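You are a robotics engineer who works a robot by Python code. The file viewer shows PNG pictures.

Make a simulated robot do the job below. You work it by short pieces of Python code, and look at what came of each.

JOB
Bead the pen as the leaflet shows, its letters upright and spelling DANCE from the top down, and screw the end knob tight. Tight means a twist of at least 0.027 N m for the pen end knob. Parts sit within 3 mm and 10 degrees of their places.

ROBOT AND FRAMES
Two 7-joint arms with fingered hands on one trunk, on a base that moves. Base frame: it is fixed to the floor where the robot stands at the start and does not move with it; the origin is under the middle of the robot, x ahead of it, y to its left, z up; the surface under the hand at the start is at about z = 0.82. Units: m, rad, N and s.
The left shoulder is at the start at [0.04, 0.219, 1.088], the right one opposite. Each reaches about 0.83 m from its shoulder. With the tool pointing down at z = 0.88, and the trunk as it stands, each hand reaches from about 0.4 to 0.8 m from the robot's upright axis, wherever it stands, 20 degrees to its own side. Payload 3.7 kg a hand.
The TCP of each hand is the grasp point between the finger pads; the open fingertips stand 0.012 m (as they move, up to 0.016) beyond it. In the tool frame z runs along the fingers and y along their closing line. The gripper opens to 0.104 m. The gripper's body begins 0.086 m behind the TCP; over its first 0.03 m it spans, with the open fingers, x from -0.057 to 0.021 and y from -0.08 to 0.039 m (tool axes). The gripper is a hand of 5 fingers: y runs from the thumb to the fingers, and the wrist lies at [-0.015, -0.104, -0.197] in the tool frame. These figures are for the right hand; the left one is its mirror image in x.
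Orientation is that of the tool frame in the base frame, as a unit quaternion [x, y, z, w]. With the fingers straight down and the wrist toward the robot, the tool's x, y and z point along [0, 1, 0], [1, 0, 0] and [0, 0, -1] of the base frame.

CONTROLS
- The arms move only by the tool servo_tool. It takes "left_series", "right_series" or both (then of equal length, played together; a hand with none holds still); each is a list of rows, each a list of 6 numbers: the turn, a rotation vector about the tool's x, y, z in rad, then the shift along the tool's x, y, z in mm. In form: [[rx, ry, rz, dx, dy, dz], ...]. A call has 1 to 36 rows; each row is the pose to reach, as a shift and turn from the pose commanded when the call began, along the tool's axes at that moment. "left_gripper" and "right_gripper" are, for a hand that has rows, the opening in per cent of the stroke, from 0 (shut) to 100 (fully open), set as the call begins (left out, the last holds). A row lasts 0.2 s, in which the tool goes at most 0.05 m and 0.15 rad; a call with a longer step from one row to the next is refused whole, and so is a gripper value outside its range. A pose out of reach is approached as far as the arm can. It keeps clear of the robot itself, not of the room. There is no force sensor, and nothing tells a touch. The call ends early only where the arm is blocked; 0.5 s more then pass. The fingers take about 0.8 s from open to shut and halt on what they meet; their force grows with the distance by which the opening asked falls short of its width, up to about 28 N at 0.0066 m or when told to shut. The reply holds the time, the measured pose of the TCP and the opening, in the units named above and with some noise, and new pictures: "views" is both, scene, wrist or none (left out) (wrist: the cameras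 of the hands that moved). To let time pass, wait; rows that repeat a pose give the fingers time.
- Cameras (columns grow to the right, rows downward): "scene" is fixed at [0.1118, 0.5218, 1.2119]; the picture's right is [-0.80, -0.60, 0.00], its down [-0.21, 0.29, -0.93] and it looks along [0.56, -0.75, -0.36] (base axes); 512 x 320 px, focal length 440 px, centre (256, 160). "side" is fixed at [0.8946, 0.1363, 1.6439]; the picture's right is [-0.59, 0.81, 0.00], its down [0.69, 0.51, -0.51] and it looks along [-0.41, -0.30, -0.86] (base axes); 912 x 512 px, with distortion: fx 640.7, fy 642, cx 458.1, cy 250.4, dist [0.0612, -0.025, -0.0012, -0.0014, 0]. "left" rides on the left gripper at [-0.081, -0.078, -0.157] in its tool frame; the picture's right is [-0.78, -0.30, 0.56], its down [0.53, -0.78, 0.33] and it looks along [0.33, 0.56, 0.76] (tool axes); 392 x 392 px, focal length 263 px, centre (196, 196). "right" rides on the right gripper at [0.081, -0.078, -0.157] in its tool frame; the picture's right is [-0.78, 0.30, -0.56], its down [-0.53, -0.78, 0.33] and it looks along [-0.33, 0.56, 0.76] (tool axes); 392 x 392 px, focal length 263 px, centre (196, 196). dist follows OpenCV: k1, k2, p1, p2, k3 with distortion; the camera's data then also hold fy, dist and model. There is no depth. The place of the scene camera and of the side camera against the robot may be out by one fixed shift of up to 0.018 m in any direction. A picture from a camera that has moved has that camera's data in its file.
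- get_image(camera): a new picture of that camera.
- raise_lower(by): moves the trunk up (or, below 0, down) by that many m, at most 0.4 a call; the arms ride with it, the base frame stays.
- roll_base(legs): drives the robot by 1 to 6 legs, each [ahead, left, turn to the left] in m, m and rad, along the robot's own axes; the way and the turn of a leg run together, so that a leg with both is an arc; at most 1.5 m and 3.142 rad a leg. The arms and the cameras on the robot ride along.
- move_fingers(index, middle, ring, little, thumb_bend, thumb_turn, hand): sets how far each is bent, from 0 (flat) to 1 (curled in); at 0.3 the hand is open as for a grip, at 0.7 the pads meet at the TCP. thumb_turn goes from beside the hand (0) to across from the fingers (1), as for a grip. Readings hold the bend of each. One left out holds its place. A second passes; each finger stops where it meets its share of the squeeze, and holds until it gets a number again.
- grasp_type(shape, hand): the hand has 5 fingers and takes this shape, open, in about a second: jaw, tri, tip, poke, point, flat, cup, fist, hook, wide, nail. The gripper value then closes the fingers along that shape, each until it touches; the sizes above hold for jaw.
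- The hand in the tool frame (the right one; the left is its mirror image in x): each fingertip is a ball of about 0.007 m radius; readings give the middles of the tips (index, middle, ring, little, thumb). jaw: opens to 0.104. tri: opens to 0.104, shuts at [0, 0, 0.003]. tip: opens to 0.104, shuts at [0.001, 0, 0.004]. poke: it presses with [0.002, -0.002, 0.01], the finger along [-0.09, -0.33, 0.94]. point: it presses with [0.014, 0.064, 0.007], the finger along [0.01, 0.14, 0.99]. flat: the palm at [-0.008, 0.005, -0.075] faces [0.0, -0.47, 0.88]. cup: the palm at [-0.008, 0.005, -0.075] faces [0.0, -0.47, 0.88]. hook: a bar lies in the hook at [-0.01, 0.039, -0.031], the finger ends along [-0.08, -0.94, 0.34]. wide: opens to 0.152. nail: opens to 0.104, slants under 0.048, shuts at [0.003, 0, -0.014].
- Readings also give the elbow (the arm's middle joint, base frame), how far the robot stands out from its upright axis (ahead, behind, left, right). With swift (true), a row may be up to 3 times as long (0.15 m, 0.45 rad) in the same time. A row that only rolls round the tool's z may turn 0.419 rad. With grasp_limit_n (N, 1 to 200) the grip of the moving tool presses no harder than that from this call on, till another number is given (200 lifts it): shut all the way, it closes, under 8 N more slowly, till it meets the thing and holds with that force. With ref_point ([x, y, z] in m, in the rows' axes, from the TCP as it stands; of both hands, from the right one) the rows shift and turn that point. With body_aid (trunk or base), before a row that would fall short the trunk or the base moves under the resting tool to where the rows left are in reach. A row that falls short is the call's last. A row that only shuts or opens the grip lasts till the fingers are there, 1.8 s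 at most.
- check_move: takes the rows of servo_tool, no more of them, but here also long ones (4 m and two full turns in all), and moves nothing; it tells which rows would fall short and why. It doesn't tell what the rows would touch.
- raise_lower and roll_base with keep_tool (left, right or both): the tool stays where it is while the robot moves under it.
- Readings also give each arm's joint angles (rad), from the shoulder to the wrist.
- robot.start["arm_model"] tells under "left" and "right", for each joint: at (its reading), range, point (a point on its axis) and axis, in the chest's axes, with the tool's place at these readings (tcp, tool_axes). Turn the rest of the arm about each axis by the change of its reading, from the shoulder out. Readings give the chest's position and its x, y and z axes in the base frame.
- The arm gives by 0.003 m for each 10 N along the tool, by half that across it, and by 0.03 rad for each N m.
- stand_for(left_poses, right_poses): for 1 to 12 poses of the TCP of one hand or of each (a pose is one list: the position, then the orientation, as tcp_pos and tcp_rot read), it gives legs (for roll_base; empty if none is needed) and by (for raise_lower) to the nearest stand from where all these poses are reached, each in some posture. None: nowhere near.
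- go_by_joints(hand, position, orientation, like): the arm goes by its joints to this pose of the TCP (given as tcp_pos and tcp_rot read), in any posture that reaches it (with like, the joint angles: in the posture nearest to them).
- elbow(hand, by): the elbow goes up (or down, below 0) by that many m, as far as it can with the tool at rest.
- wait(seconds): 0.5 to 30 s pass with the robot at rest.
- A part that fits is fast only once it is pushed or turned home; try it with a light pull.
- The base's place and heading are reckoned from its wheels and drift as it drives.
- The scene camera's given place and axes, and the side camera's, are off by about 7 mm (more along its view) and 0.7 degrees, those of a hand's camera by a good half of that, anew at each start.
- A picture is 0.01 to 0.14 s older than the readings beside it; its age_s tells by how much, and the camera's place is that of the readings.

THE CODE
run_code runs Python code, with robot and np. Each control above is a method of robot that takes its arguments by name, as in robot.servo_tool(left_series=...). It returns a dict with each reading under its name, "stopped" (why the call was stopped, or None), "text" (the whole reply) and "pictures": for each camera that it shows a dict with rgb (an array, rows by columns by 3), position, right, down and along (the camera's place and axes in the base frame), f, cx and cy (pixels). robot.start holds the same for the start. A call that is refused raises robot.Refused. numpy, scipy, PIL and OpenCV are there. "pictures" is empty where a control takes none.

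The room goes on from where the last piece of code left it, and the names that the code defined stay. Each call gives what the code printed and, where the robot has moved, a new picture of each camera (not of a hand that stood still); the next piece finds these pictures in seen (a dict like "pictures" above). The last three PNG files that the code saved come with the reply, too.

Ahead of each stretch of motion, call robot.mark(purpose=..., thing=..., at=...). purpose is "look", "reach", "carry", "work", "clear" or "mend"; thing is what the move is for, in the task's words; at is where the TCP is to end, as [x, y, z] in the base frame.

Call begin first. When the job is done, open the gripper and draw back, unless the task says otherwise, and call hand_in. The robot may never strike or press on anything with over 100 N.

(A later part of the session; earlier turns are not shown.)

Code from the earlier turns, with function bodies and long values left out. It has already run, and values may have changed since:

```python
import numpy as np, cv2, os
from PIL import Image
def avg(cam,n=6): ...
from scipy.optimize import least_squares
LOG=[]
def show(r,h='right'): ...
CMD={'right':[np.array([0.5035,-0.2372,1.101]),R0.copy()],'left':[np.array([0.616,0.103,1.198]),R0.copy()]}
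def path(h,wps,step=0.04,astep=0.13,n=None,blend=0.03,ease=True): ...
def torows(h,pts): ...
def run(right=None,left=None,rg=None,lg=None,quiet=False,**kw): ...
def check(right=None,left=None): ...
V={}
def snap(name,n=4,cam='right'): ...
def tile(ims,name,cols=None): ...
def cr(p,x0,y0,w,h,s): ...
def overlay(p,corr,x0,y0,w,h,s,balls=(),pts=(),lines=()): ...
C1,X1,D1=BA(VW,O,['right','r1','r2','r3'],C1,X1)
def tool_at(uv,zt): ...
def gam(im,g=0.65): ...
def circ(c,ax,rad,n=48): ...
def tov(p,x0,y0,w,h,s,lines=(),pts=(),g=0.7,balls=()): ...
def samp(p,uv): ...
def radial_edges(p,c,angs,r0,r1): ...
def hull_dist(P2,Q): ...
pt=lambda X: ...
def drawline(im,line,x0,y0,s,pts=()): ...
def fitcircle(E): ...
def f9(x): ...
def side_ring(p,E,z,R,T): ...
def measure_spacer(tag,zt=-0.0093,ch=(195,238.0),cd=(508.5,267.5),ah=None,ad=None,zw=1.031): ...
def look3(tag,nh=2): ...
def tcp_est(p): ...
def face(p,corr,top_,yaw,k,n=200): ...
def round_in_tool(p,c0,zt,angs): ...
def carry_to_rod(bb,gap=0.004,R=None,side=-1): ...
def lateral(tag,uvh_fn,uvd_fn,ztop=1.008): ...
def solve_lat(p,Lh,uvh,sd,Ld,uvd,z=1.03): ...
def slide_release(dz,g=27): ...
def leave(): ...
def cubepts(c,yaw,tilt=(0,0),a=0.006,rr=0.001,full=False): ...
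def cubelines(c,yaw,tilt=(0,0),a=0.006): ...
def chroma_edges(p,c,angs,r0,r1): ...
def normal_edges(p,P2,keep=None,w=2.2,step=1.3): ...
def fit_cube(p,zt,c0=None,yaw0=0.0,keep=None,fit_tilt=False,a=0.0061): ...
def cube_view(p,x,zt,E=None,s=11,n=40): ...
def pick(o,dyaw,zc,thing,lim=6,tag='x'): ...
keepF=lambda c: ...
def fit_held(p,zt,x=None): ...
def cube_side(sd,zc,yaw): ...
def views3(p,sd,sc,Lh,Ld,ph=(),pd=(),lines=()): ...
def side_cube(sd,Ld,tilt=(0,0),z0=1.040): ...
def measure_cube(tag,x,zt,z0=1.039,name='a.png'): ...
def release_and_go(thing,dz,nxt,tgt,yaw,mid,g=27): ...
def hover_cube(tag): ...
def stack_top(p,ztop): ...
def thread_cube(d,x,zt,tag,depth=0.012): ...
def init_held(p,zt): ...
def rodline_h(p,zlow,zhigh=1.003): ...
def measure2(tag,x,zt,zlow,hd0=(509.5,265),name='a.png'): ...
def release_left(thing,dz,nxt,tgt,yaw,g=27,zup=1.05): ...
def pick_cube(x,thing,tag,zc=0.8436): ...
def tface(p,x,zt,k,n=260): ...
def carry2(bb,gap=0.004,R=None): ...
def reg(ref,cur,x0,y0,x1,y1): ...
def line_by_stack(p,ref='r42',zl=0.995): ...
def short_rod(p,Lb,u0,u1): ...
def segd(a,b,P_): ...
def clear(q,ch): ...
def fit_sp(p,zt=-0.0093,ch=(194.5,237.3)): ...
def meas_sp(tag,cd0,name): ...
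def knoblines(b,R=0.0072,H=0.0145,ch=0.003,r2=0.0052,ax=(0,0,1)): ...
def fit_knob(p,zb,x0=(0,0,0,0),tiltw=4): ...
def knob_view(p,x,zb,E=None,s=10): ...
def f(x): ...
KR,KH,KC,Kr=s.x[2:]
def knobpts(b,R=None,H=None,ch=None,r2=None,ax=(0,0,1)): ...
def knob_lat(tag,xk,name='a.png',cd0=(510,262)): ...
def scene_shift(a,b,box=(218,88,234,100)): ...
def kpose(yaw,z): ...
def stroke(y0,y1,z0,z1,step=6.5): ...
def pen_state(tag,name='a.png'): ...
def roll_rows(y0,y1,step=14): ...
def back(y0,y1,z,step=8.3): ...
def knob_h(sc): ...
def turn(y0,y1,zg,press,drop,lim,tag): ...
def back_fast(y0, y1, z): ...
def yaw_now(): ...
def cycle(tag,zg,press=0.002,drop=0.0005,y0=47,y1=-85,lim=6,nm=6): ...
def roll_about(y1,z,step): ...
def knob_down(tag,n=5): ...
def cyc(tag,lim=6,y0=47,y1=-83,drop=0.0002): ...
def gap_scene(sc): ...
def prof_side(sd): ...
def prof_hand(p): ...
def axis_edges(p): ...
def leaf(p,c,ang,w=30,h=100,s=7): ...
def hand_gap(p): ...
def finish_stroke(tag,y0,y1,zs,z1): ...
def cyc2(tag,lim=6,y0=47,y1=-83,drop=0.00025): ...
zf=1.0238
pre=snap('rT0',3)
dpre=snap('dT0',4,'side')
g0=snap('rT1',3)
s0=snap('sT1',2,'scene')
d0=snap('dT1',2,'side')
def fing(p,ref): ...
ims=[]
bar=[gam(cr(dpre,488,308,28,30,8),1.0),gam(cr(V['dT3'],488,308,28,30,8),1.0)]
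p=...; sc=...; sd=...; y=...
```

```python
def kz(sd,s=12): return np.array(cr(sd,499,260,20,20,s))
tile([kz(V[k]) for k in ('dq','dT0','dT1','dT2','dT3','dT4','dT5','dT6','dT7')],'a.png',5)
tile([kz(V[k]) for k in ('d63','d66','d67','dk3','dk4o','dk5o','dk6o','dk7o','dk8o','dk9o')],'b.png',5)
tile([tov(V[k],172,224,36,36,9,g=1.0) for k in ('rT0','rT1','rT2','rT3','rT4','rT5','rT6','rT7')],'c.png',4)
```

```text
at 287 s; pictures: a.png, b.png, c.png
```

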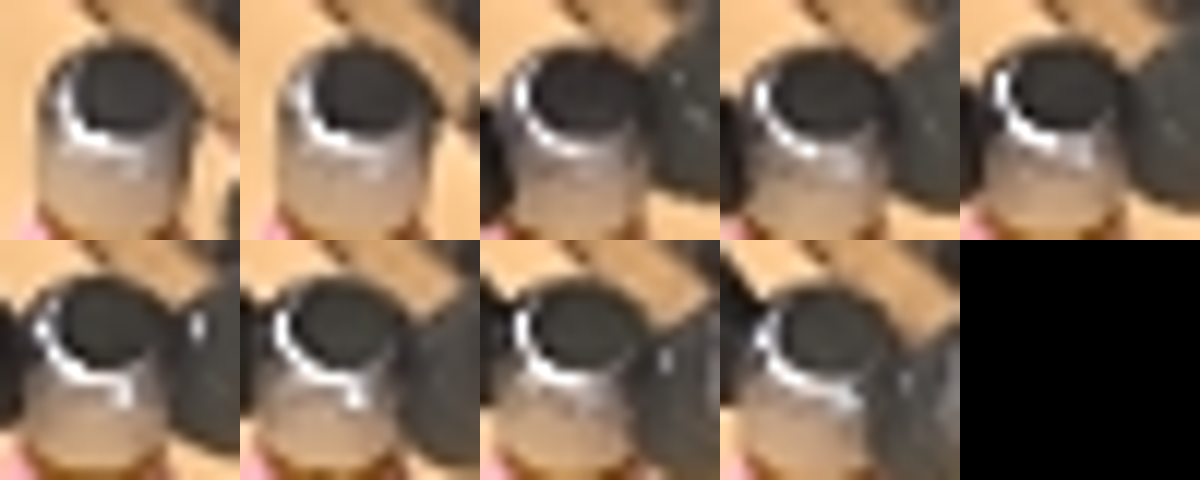

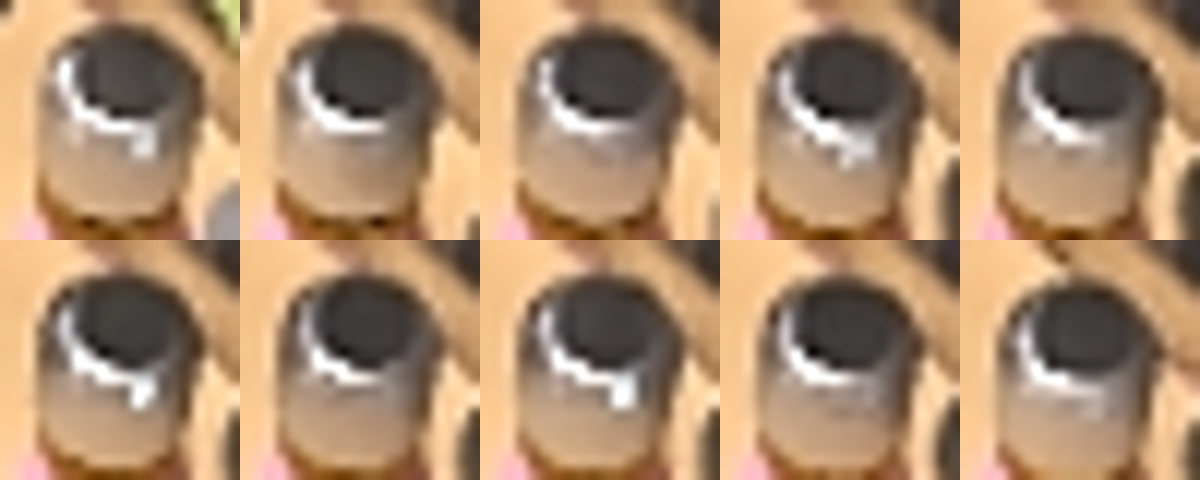

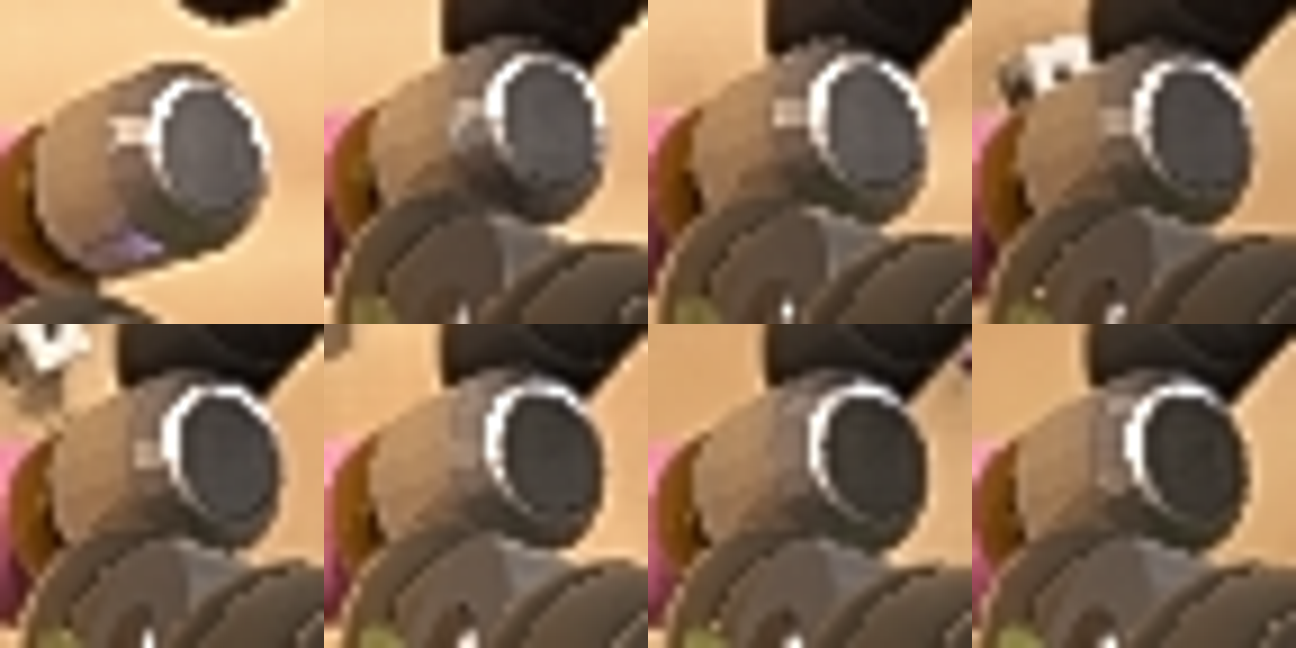

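```python
V['rT7']=dict(snap('rT7b',10))
def topfit(p,c0=(196,239)):
    g=p['rgb'].astype(float).mean(2); E=radial_edges(p,c0,range(0,360,12),3.5,7.3)
    zt_=-0.0045
    s=least_squares(lambda x:hull_dist(pt(np.array(circ([x[0],x[1],zt_],[0,0,1],x[2]))),E),list(tool_at(c0,zt_)[:2])+[0.0046],x_scale=1e-3,loss='cauchy',f_scale=0.3)
    return np.r_[s.x[:2],zt_]
def unwrap(p,c):
    th=np.radians(np.arange(-125,45,0.5)); rows=[]
    prof=[(Kr+(KR-Kr)*t,KC*t) for t in np.linspace(0.1,1,25)]+[(KR,KC+(KH-KC)*t) for t in np.linspace(0,1,45)]
    for rr,dz in prof: rows.append(samp(p,pt(np.c_[c[0]+rr*np.cos(th),c[1]+rr*np.sin(th),np.full_like(th,c[2]+dz)])))
    return np.array(rows)
ims=[]
for k in ('rT1','rT2','rT3','rT4','rT5','rT6','rT7'):
    c=topfit(V[k]); U=unwrap(V[k],c).mean(2); D=cv2.GaussianBlur(np.gradient(U,axis=1),(0,0),sigmaX=2,sigmaY=4)
    ims.append(np.hstack([np.clip((U-50)*1.7,0,255),np.clip(128+D*110,0,255)])); print(k,c*1000)
Image.fromarray(np.vstack([np.vstack([i,np.zeros((4,i.shape[1]))]) for i in ims]).astype(np.uint8)).resize((1360,1036),Image.BICUBIC).save('a.png')
def leaf2(p,c,ang,w=26,h=60,s=12):
    im=Image.fromarray(gam(p['rgb'],.7)).resize((392*s,392*s),Image.LANCZOS).rotate(ang,center=(c[0]*s,c[1]*s),resample=Image.BICUBIC)
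    return im.crop((int((c[0]-w/2)*s),int((c[1]-h/2)*s),int((c[0]+w/2)*s),int((c[1]+h/2)*s)))
tile([leaf2(V['r26'],(253,75),42),leaf2(V['r27a'],(255,55),40),leaf2(V['r21'],(287,67),48),leaf2(V['r48'],(318,112),35),np.array(Image.fromarray(gam(V['sk8']['rgb'],.7)).crop((214,88,236,138)).resize((317,720),Image.LANCZOS))],'b.png')
```

```text
rT1 [-0.9376  1.6414 -4.5   ]
rT2 [-0.8316  0.991  -4.5   ]
rT3 [-1.105   1.3553 -4.5   ]
rT4 [-1.1066  1.458  -4.5   ]
rT5 [-1.1018  1.3953 -4.5   ]
rT6 [-1.0235  1.2232 -4.5   ]
rT7 [-0.8075  1.084  -4.5   ]
at 287 s; pictures: a.png, b.png
```

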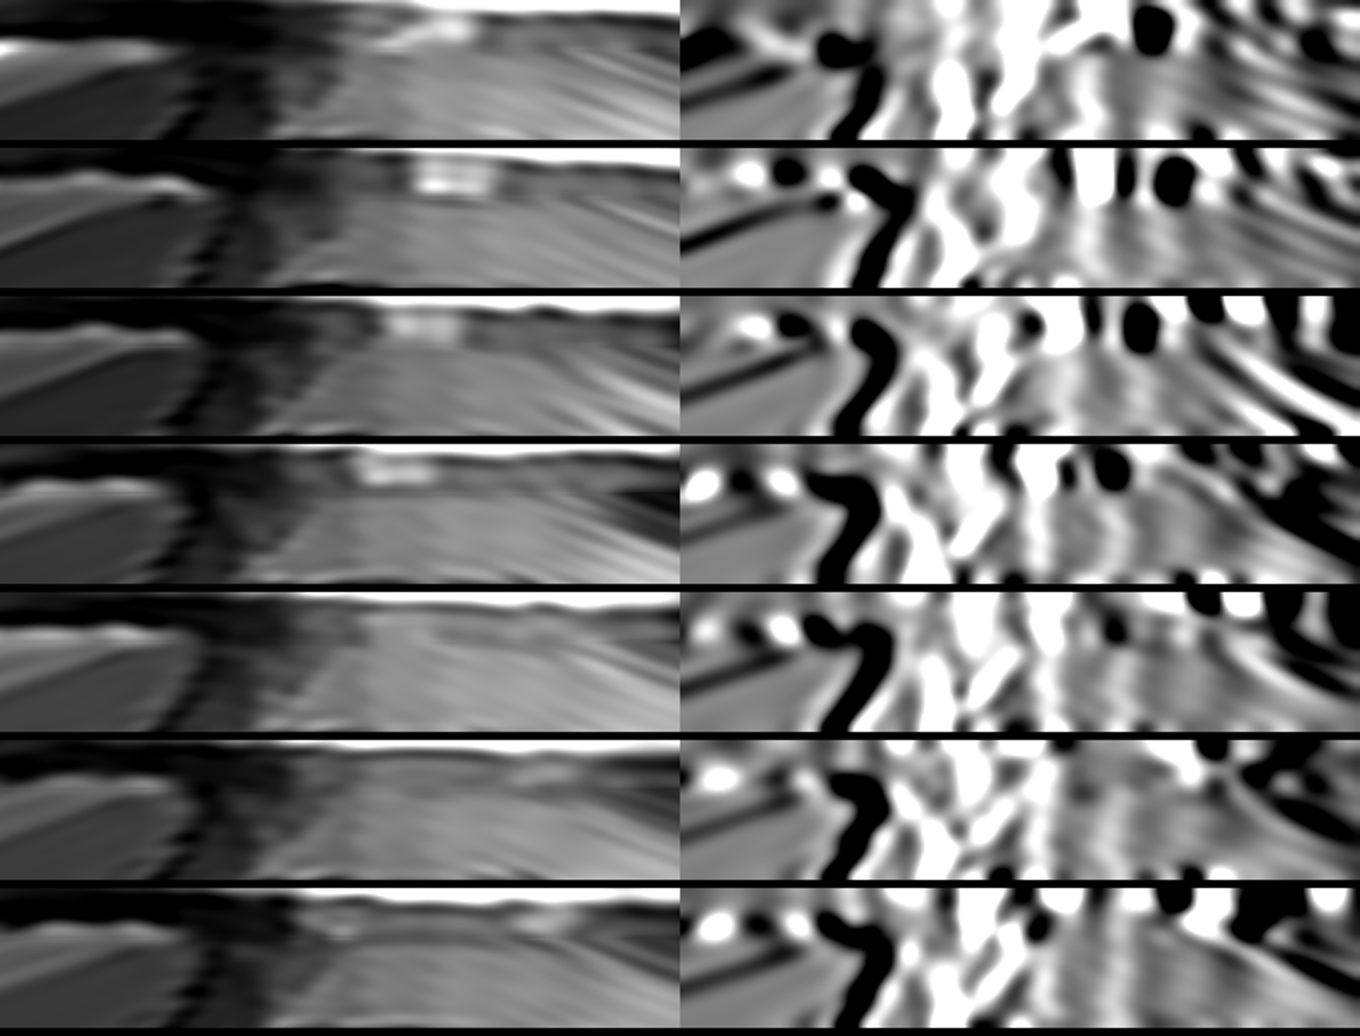

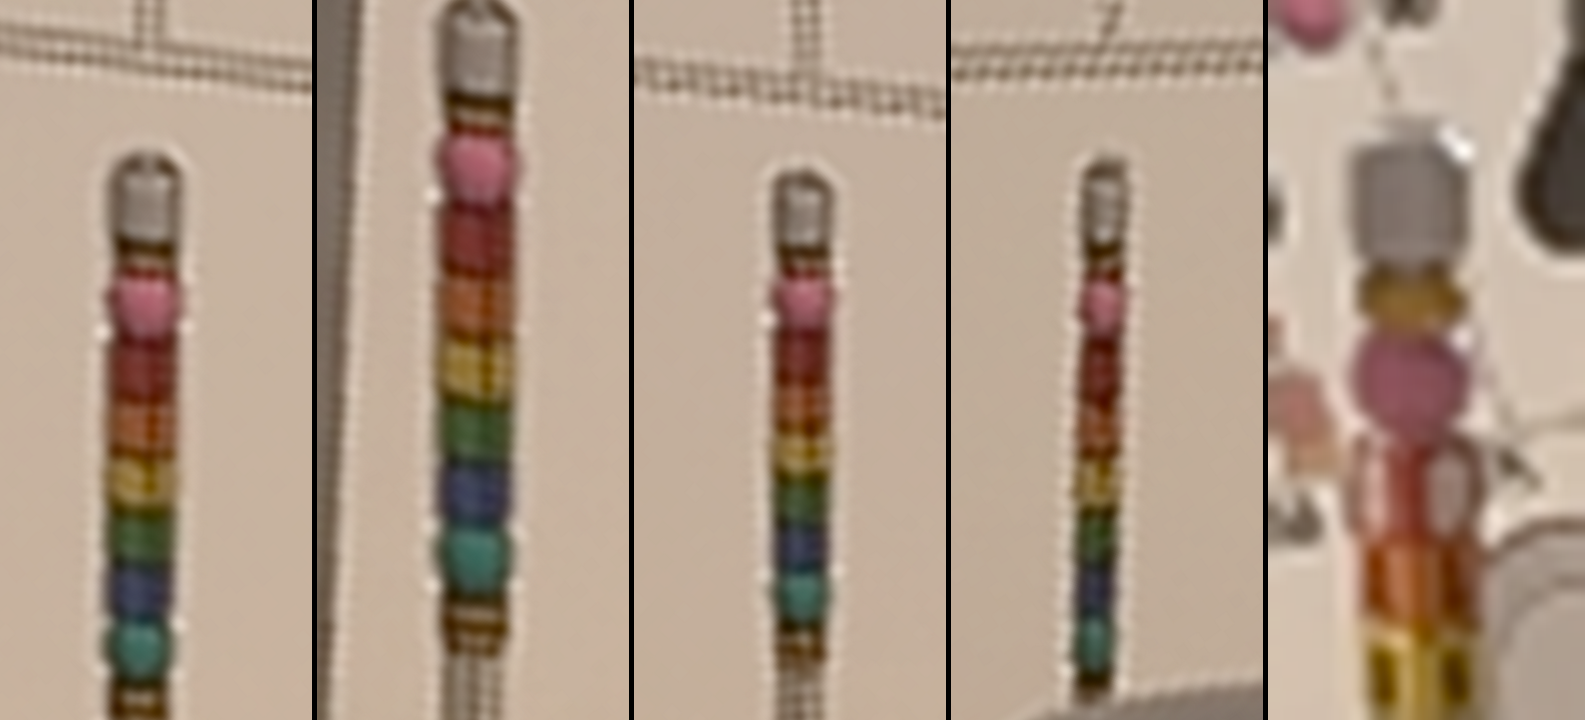

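```python
robot.mark(purpose='mend',thing='firmer grip for the pen end knob',at=[0.592,-0.035,1.114])
r=run([(CMD['right'][0],CMD['right'][1])],rg=27,quiet=True); print(r['right_width'])
sd=snap('dU0',3,'side'); p=snap('rU0',3); print('gap',hand_gap(p),prof_side(sd),'holder',reg(V['dq'],sd,487,320,515,348))
before=np.array(r['right_tcp_pos']); chb=np.array(r['chest position'])
r=robot.raise_lower(by=0.09); LOG.append(r); show(r); print('tcp moved',np.array(r['right_tcp_pos'])-before,'chest',np.array(r['chest position'])-chb)
for h in CMD: CMD[h][0]=CMD[h][0]+[0,0,0.09]
r=robot.grasp_type(shape='tri',hand='right'); LOG.append(r); show(r)
n=17; u=np.linspace(0,1,n+1)[1:]; u=u*u*(3-2*u)*0.35+u*0.65; y0=yaw_now(); z0=CMD['right'][0][2]
pr=[kpose(y0+(45-y0)*t,z0+(1.052-z0)*t) for t in np.linspace(0,1,n+1)[1:]]
print(check(pr).split('\n')[0])
robot.mark(purpose='reach',thing='pen end knob',at=[0.592,-0.035,1.024])
r=run(pr,rg=27,grasp_limit_n=8)
p=snap('rU1',3); sc=snap('sU1',3,'scene')
b=[(np.array(r['right_tcp_pos'])+CMD['right'][1]@np.array(t),0.007,'cyan') for t in [r['right_fingertips'][i] for i in (0,1,4)]]
tile([overlay(p,C1['right'],140,190,100,100,6,b),overlay(sc,C1['scene'],195,65,60,60,10,b)],'a.png')
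```

```text
0.026
gap (5.25, 31.25) (np.float64(263.95), np.float64(279.95)) holder [0.0221 0.0338]
t 289.9 stopped None
right [ 0.5908 -0.0365  1.1141] rpy [ -0.25  -0.21 -78.98] w 0.026 q [2.035, -0.049, -1.866, 1.079, -1.468, 2.011, -0.812]
  tips [[-0.0001, 0.0224, 0.003], [-0.008, -0.0024, -0.0464], [-0.0257, -0.0072, -0.056], [-0.0357, -0.0076, -0.0625], [-0.0003, -0.0236, 0.0025]] bend [0.58, 0.93, 0.95, 0.96, 0.6, 1.0]
  chest [0.0707, 0.002, 1.1771] base [0.0656, -0.0005, -0.003] elbow [0.3934, -0.1823, 1.3142]
tcp moved [-0.0002  0.0006  0.0883] chest [ 0.0001 -0.0006  0.0885]
t 290.9 stopped None
right [ 0.5918 -0.0362  1.1148] rpy [ -0.25  -0.21 -78.98] w 0.0934 q [2.035, -0.049, -1.866, 1.077, -1.468, 2.011, -0.813]
  tips [[0.0073, 0.0572, 0.003], [-0.009, 0.0548, 0.0036], [-0.0257, -0.0072, -0.056], [-0.0357, -0.0076, -0.0625], [-0.0001, -0.0575, 0.0025]] bend [0.33, 0.33, 0.95, 0.96, 0.34, 1.0]
  chest [0.0706, 0.0019, 1.1771] base [0.0656, -0.0005, -0.003] elbow [0.3952, -0.1835, 1.3127]
every row is in reach
t 294.8 stopped None
right [ 0.5929 -0.0335  1.0512] rpy [ 0.04 -0.11 44.97] w 0.0287 q [1.861, 0.564, -1.73, 1.688, -1.566, 0.932, -2.745]
  tips [[0.0085, 0.021, 0.0039], [-0.0096, 0.0215, 0.0044], [-0.0249, -0.0067, -0.0551], [-0.036, -0.0078, -0.0626], [-0.0005, -0.022, 0.0033]] bend [0.59, 0.59, 0.95, 0.96, 0.59, 1.0]
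  chest [0.0707, 0.001, 1.176] base [0.0656, -0.0005, -0.003] elbow [0.3751, -0.3709, 1.2533]
  meas-cmd mm [-0.2  0.3 -0.8]
at 295 s; pictures: scene, right, left, side, a.png
```

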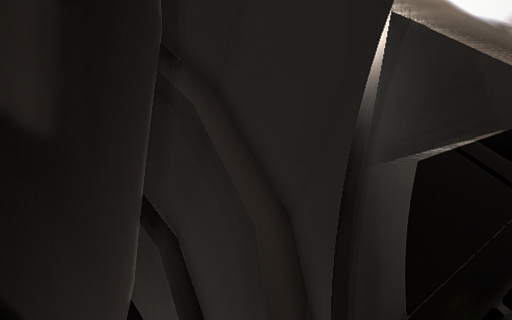

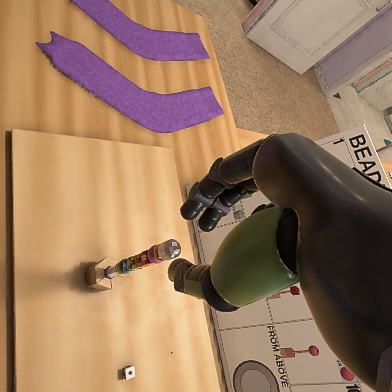

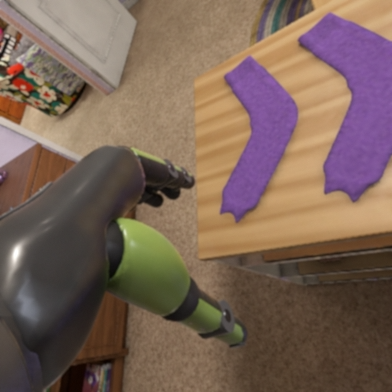

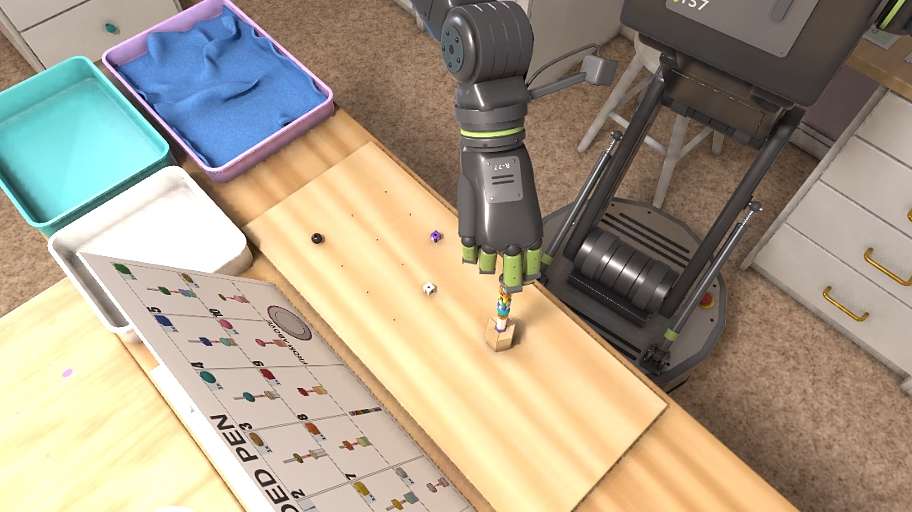

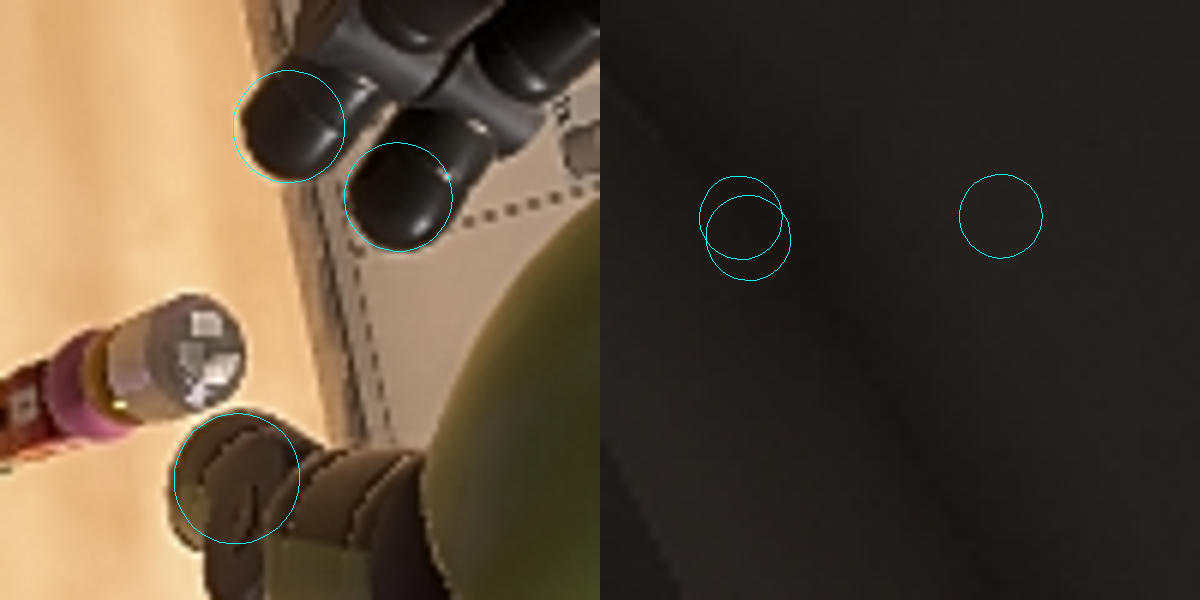

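```python
import inspect
sd=snap('dV0',3,'side'); sc=snap('sV0',2,'scene'); p=snap('rV0',3); pl=avg('left',1)
Image.fromarray(sd['rgb']).save('a.png')
tile([gam(p['rgb'],.7),gam(pl['rgb'],.7),gam(sc['rgb'],.7)],'b.png')
r=LOG[-1]
print({k:v for k,v in r.items() if k not in('pictures','text','cmd')})
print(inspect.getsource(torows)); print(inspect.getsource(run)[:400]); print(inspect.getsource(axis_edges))
```

```text
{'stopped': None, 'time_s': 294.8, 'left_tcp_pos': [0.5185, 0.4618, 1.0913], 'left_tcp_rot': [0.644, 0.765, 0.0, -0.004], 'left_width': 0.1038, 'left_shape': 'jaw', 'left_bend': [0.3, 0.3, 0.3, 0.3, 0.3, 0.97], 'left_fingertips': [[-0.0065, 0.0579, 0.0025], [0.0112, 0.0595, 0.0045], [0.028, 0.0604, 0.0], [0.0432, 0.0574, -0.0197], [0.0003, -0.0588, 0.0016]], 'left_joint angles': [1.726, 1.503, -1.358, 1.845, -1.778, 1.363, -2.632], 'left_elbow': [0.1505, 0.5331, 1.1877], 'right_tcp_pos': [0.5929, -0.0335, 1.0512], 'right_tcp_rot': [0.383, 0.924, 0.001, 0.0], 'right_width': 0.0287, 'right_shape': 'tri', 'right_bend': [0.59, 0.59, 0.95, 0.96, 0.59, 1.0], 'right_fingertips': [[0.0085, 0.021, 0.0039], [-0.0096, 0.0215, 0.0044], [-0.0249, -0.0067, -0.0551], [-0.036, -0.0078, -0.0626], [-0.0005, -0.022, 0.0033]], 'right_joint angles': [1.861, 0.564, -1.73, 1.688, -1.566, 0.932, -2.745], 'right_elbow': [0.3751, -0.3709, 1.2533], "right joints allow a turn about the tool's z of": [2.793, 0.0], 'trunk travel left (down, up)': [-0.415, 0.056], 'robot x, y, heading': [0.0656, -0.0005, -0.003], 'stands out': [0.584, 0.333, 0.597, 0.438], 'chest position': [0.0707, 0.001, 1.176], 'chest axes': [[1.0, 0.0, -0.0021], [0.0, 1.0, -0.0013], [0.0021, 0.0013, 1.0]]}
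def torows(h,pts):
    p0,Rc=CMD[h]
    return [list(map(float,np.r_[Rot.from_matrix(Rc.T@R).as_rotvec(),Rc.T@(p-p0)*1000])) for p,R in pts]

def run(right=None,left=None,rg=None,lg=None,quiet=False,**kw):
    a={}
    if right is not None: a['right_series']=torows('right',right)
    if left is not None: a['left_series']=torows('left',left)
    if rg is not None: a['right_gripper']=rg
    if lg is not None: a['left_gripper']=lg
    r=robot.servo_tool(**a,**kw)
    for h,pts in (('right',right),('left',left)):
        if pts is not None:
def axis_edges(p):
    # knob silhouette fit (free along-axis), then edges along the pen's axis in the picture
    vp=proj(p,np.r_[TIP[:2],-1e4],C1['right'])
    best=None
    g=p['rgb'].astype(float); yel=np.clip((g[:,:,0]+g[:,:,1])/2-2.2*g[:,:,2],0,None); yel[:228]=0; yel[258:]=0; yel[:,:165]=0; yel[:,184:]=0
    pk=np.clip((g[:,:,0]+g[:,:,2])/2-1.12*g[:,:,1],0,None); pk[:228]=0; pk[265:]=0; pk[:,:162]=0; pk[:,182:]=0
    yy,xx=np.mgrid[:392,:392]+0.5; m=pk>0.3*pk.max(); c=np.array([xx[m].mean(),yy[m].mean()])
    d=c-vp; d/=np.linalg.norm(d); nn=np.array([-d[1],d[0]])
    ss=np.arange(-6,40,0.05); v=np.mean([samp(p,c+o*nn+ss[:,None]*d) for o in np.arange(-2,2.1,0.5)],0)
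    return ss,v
at 295 s; pictures: a.png, b.png
```

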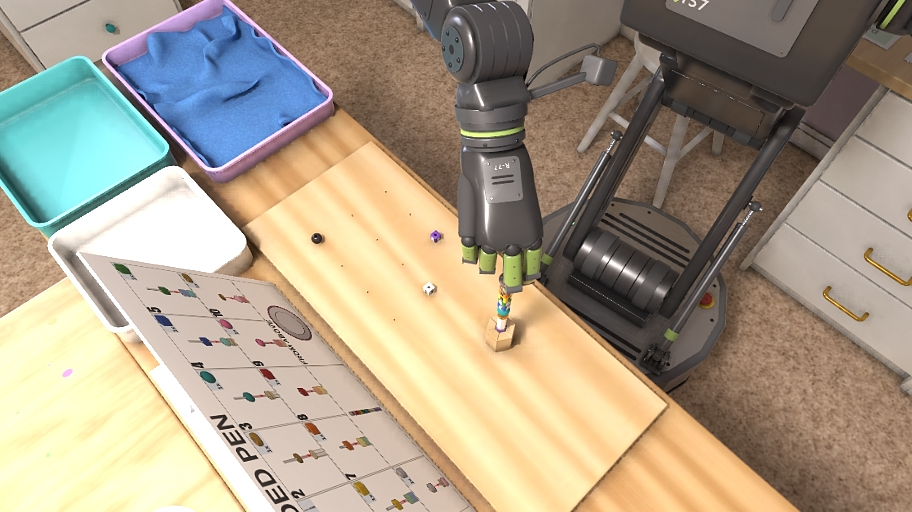

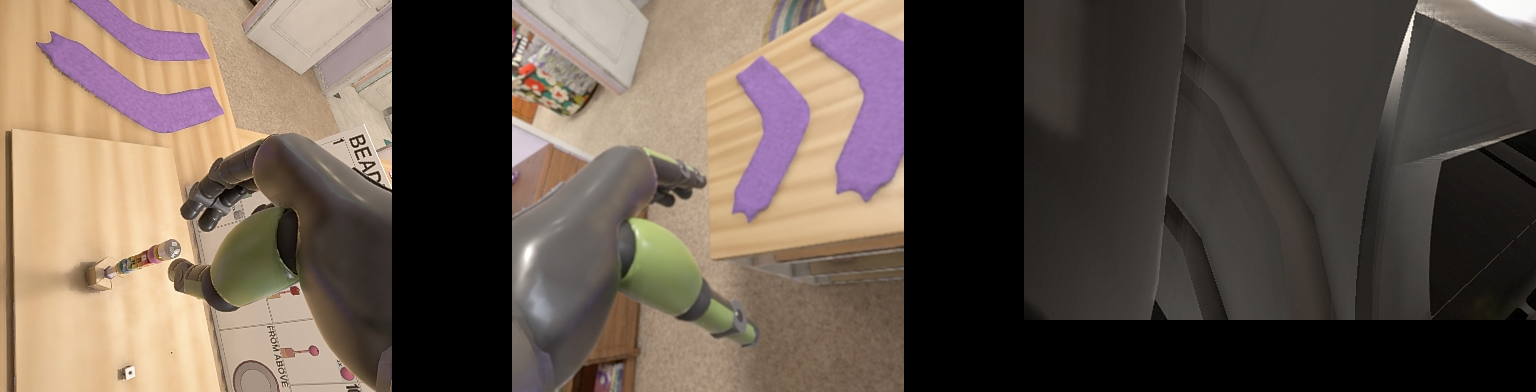

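```python
robot.mark(purpose='look',thing='pen end knob',at=[0.52,0.46,1.09])
r=robot.elbow(hand='left',by=-0.12)
print(r['stopped'],r['left_elbow'],r['left_tcp_pos'],r['right_tcp_pos'],r['chest position'],r['time_s'])
sc=snap('sV1',4,'scene'); Image.fromarray(sc['rgb']).resize((1024,640)).save('a.png')
```

```text
None [0.2269, 0.4924, 1.0657] [0.5185, 0.4617, 1.0917] [0.5926, -0.0335, 1.0511] [0.0715, 0.0002, 1.1795] 297.4
at 297 s; pictures: scene, side, a.png
```

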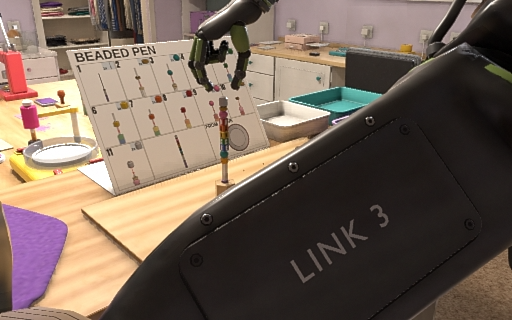

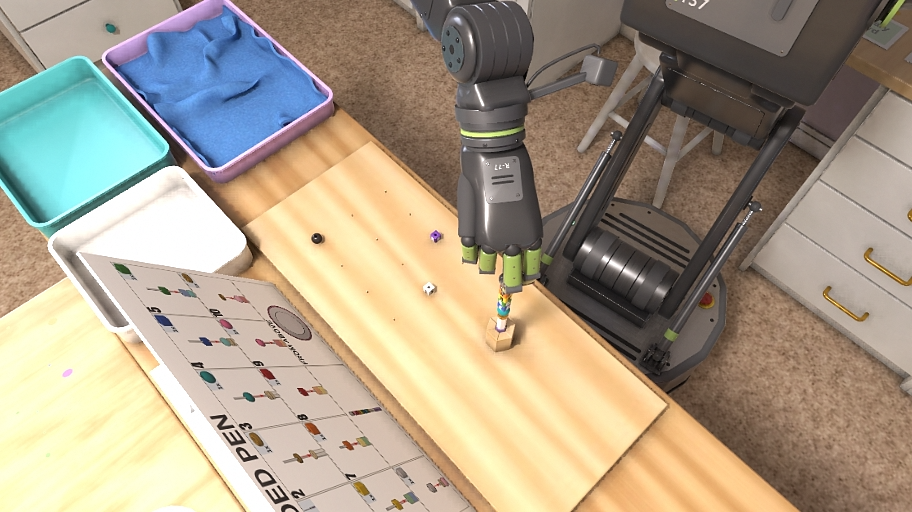

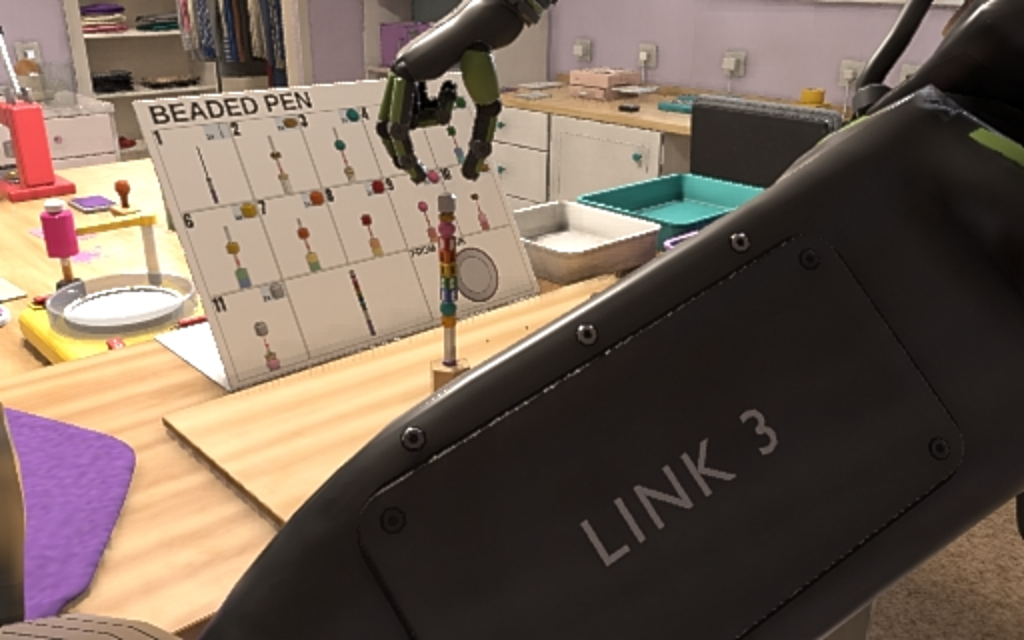

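```python
p=snap('rV1',4); sd=snap('dV1',3,'side'); sc=V['sV1']
print('scene',reg(V['s58'],sc,218,112,231,135),reg(V['s58'],sc,218,160,231,182),'side',reg(V['dU0'],sd,497,296,511,322),reg(V['dU0'],sd,487,320,515,348))
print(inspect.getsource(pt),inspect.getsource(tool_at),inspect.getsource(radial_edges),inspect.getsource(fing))
print(Kr,KR,KC,KH)
for z in (0.0217,):
    print(pt(np.array([[0.0001,-0.0017,z],[-0.0005,0,z]])))
tile([tov(p,140,215,70,70,8),gam(cr(sc,200,80,50,50,11),.7)],'a.png')
for y1 in (-100,-105,-110,-115):
    pts=[kpose(45,1.04),kpose(45,1.025)]+stroke(45,y1,1.025,1.025,8.3)
    print(y1,check(pts)[:300])
print(check([kpose(50,1.04),kpose(55,1.025)])[:300])
```

```text
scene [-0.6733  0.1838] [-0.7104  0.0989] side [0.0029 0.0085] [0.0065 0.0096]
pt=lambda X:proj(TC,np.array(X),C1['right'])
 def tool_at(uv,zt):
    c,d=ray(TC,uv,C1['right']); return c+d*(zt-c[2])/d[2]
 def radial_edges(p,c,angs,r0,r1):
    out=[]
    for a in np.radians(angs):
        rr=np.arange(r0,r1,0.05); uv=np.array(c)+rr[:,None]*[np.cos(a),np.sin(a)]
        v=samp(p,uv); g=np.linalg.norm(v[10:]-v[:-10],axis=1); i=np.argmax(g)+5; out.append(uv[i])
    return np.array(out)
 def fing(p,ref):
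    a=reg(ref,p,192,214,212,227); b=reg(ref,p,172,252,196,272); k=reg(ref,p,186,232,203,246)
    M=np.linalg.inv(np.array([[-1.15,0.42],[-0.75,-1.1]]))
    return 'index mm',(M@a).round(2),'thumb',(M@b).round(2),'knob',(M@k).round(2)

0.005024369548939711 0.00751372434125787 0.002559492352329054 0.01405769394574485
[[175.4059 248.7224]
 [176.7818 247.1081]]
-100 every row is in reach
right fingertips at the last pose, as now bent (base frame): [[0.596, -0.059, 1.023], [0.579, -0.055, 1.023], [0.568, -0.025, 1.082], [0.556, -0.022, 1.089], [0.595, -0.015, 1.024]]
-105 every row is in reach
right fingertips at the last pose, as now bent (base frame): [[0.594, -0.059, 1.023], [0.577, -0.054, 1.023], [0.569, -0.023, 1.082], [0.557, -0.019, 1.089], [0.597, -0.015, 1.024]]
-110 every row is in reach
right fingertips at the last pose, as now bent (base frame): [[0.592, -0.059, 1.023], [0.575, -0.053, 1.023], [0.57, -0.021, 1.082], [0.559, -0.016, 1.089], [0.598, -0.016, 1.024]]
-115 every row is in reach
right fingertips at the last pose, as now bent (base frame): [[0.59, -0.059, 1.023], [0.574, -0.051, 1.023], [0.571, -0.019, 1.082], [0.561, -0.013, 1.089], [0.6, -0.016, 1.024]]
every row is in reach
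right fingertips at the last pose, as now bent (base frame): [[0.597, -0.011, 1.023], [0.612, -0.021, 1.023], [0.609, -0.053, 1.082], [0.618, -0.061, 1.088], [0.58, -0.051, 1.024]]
at 297 s; pictures: scene, side, a.png
```

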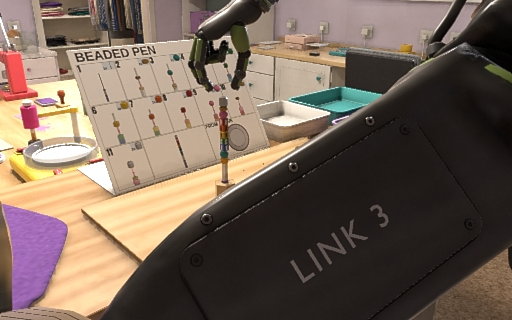

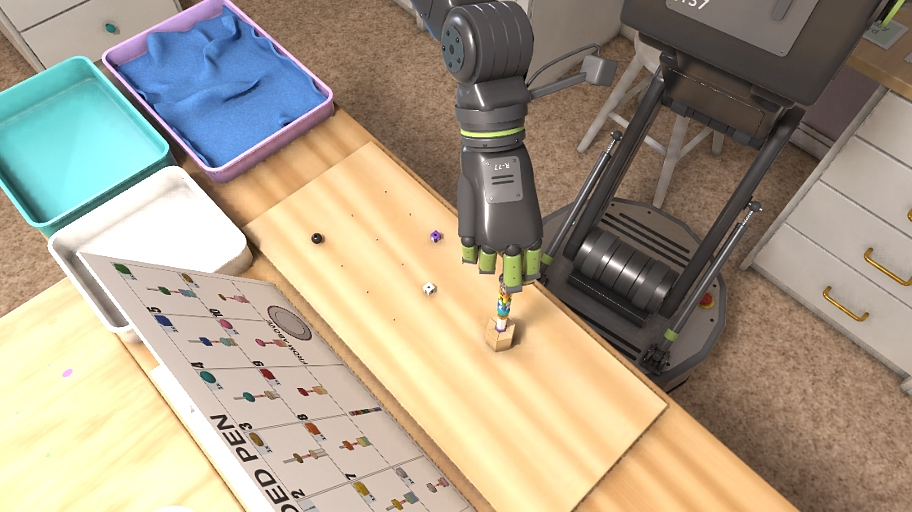

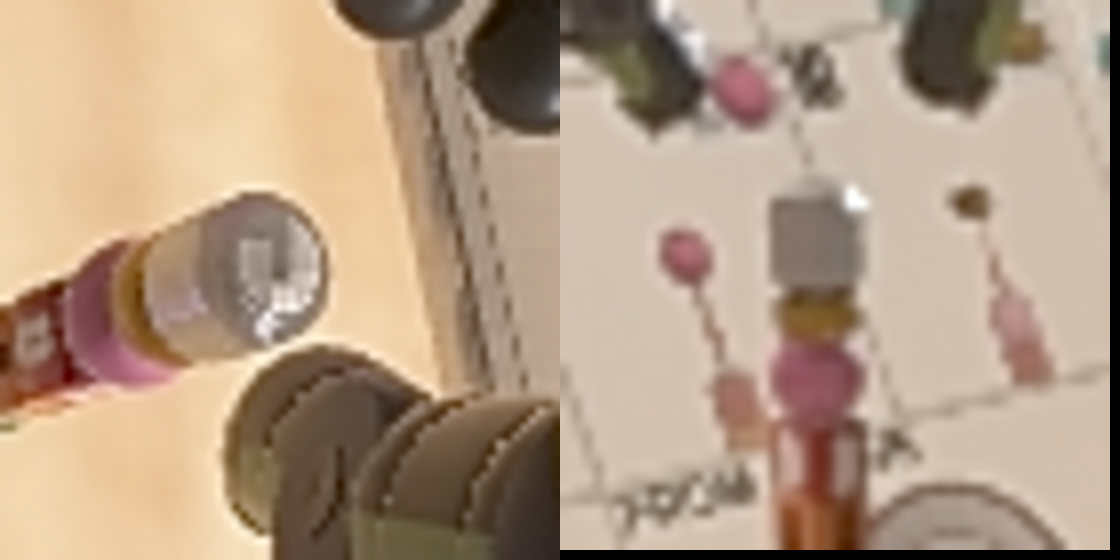

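```python
AX=np.array([-0.0005,-0.0002,0.0])
tgt=kpose(45,1.0252)
robot.mark(purpose='reach',thing='pen end knob',at=[float(x) for x in tgt[0]])
r=run(path('right',[tgt],step=0.008))
p=snap('rW0',4); sc=snap('sW0',3,'scene'); sd=snap('dW0',3,'side')
c=topfit(p,(195,239)); print('knob top in tool mm',c*1000, pt([c]))
print('scene',reg(V['sV1'],sc,218,112,231,135),'side',reg(V['dU0'],sd,497,296,511,322))
print(r['right_fingertips'],r['chest position'])
tile([tov(p,160,200,70,70,8,lines=[np.array(circ(c,[0,0,1],Kr))]),gam(cr(sc,200,80,50,50,11),.7)],'a.png')
```

```text
t 299.1 stopped None
right [ 0.5919 -0.0351  1.0273] rpy [-0.06 -0.15 44.97] w 0.0287 q [1.824, 0.571, -1.763, 1.714, -1.628, 0.885, -2.709]
  tips [[0.0085, 0.021, 0.0039], [-0.0096, 0.0215, 0.0044], [-0.0249, -0.0067, -0.0551], [-0.036, -0.0078, -0.0626], [-0.0005, -0.022, 0.0033]] bend [0.59, 0.59, 0.95, 0.96, 0.59, 1.0]
  chest [0.0715, 0.0003, 1.1795] base [0.0656, -0.0005, -0.003] elbow [0.3812, -0.3734, 1.2441]
  meas-cmd mm [ 0.3 -0.6  2.1]
knob top in tool mm [ 0.0835  0.3193 -4.5   ] [[195.4415 239.0235]]
scene [-0.0173  0.0187] side [-0.0168  0.0247]
[[0.0085, 0.021, 0.0039], [-0.0096, 0.0215, 0.0044], [-0.0249, -0.0067, -0.0551], [-0.036, -0.0078, -0.0626], [-0.0005, -0.022, 0.0033]] [0.0715, 0.0003, 1.1795]
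Traceback (most recent call last):
  File "code97", line 9, in <module>
    tile([tov(p,160,200,70,70,8,lines=[np.array(circ(c,[0,0,1],Kr))]),gam(cr(sc,200,80,50,50,11),.7)],'a.png')
          ~~~^^^^^^^^^^^^^^^^^^^^^^^^^^^^^^^^^^^^^^^^^^^^^^^^^^^^^^^^
  File "code21", line 6, in tov
    q=dict(TC); q['rgb']=gam(p['rgb'],g); return overlay(q,C1['right'],x0,y0,w,h,s,balls,pts,lines)
                                                 ~~~~~~~^^^^^^^^^^^^^^^^^^^^^^^^^^^^^^^^^^^^^^^^^^^
  File "code15", line 14, in overlay
    for Ls,col in lines:
        ^^^^^^
ValueError: too many values to unpack (expected 2)
at 299 s; pictures: scene, right, side
```

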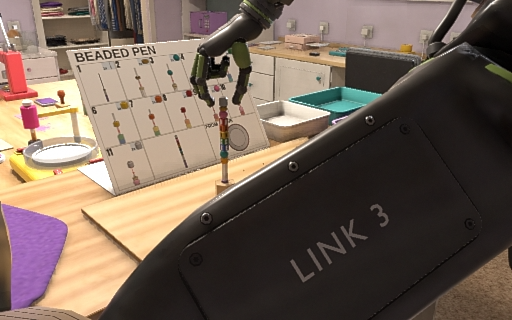

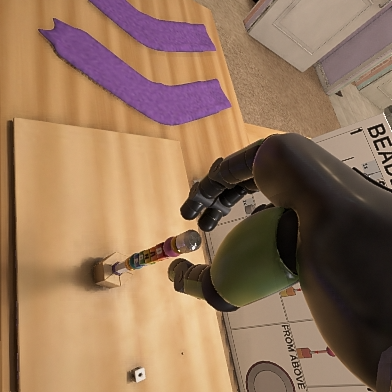

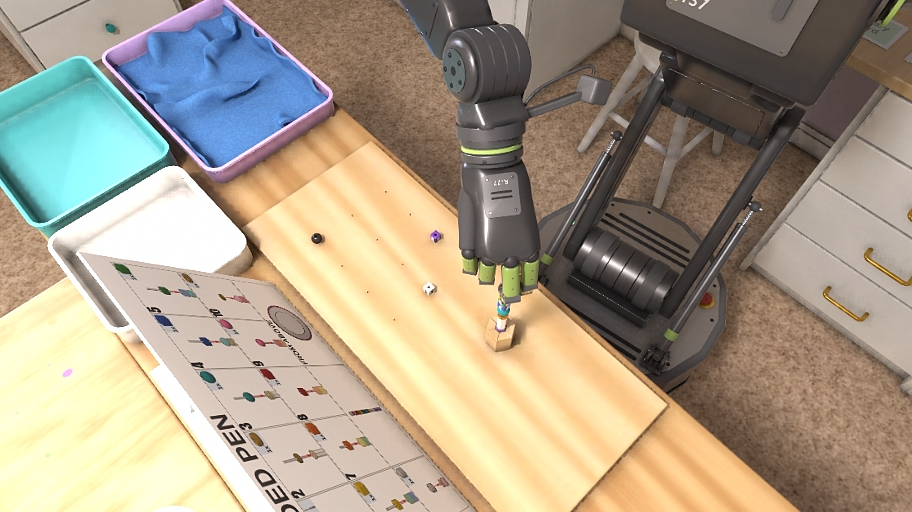

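```python
def knobfit(p,z0=-0.003,c0=None):
    # silhouette of whole knob against a bright background, unknown x,y (z given)
    uv=pt(np.array([[0,0,z0]]))[0] if c0 is None else c0
    return uv
p=V['rW0']
def knob_lines(c):
    return [(np.array(circ(c,[0,0,1],Kr)),(0,255,0)),(np.array(circ(np.array(c)+[0,0,KC],[0,0,1],KR)),(255,0,0)),(np.array(circ(np.array(c)+[0,0,KH],[0,0,1],KR)),(255,0,0))]
def topfit2(p,zt,c0):
    E=radial_edges(p,c0,range(0,360,12),3.5,7.3)
    s=least_squares(lambda x:hull_dist(pt(np.array(circ([x[0],x[1],zt],[0,0,1],x[2]))),E),list(tool_at(c0,zt)[:2])+[0.0046],x_scale=1e-3,loss='cauchy',f_scale=0.3)
    return np.r_[s.x[:2],zt],s.x[2]
c,rr=topfit2(p,-0.0022,(193.5,239.5)); print(c*1000,rr,pt([c]))
tile([tov(p,160,210,56,56,10),tov(p,160,210,56,56,10,lines=knob_lines(c)),gam(cr(V['sW0'],200,80,50,50,11),.7)],'a.png')
```

```text
[-0.4698  1.0562 -2.2   ] 0.004689354961176384 [[194.5276 239.1919]]
at 299 s; pictures: a.png
```

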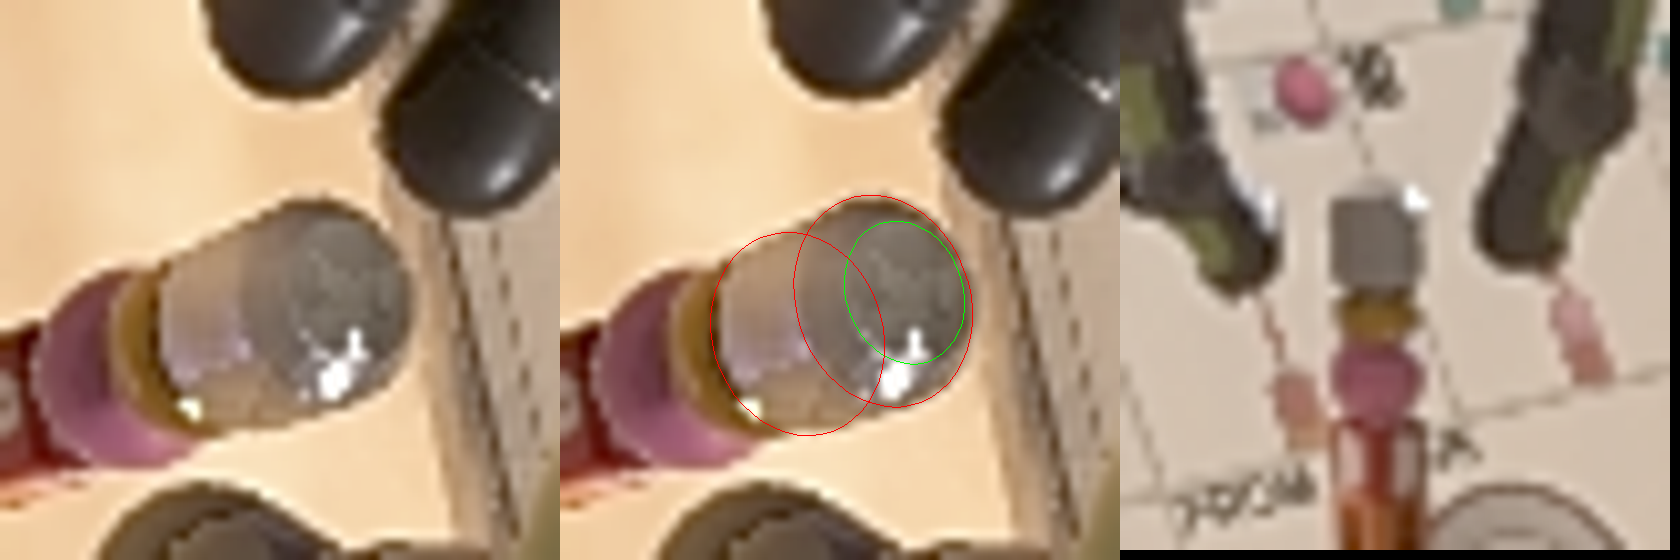

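```python
RODC=np.array([0.59185,-0.03495])+[0.0005,0.0005]
robot.mark(purpose='work',thing='pen end knob',at=[float(x) for x in kpose(-105,1.023)[0]])
r=run([kpose(45,1.0230)],quiet=True); print(np.array(r['right_tcp_pos']),(np.array(r['right_tcp_pos'])-CMD['right'][0])*1000)
p0=snap('rW1',3)
r=run([(CMD['right'][0],CMD['right'][1])],rg=0,grasp_limit_n=6)
p=snap('rW2',3); sc=snap('sW2',3,'scene'); sd=snap('dW2',3,'side')
print('scene',reg(V['sV1'],sc,218,112,231,135),'side',reg(V['dU0'],sd,497,303,511,322))
tile([tov(p0,160,210,56,56,10),tov(p,160,210,56,56,10),gam(cr(sc,200,80,50,50,11),.7)],'a.png')
```

```text
[ 0.5916 -0.0342  1.0249] [-0.5379 -0.245   1.9   ]
t 301.2 stopped None
right [ 0.5923 -0.0333  1.0242] rpy [-0.06 -0.15 44.97] w 0.0064 q [1.819, 0.567, -1.765, 1.712, -1.634, 0.88, -2.705]
  tips [[0.0089, 0.0097, 0.0043], [-0.0085, 0.0091, 0.0041], [-0.0251, -0.0072, -0.0585], [-0.0358, -0.0081, -0.0647], [0.0, -0.0129, 0.0028]] bend [0.68, 0.68, 0.98, 0.99, 0.66, 1.0]
  chest [0.0714, 0.0002, 1.1794] base [0.0656, -0.0005, -0.003] elbow [0.3794, -0.3747, 1.2431]
  meas-cmd mm [0.2 0.7 1.2]
scene [-0.3716  0.0127] side [0.2309 0.1695]
at 301 s; pictures: scene, right, side, a.png
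```

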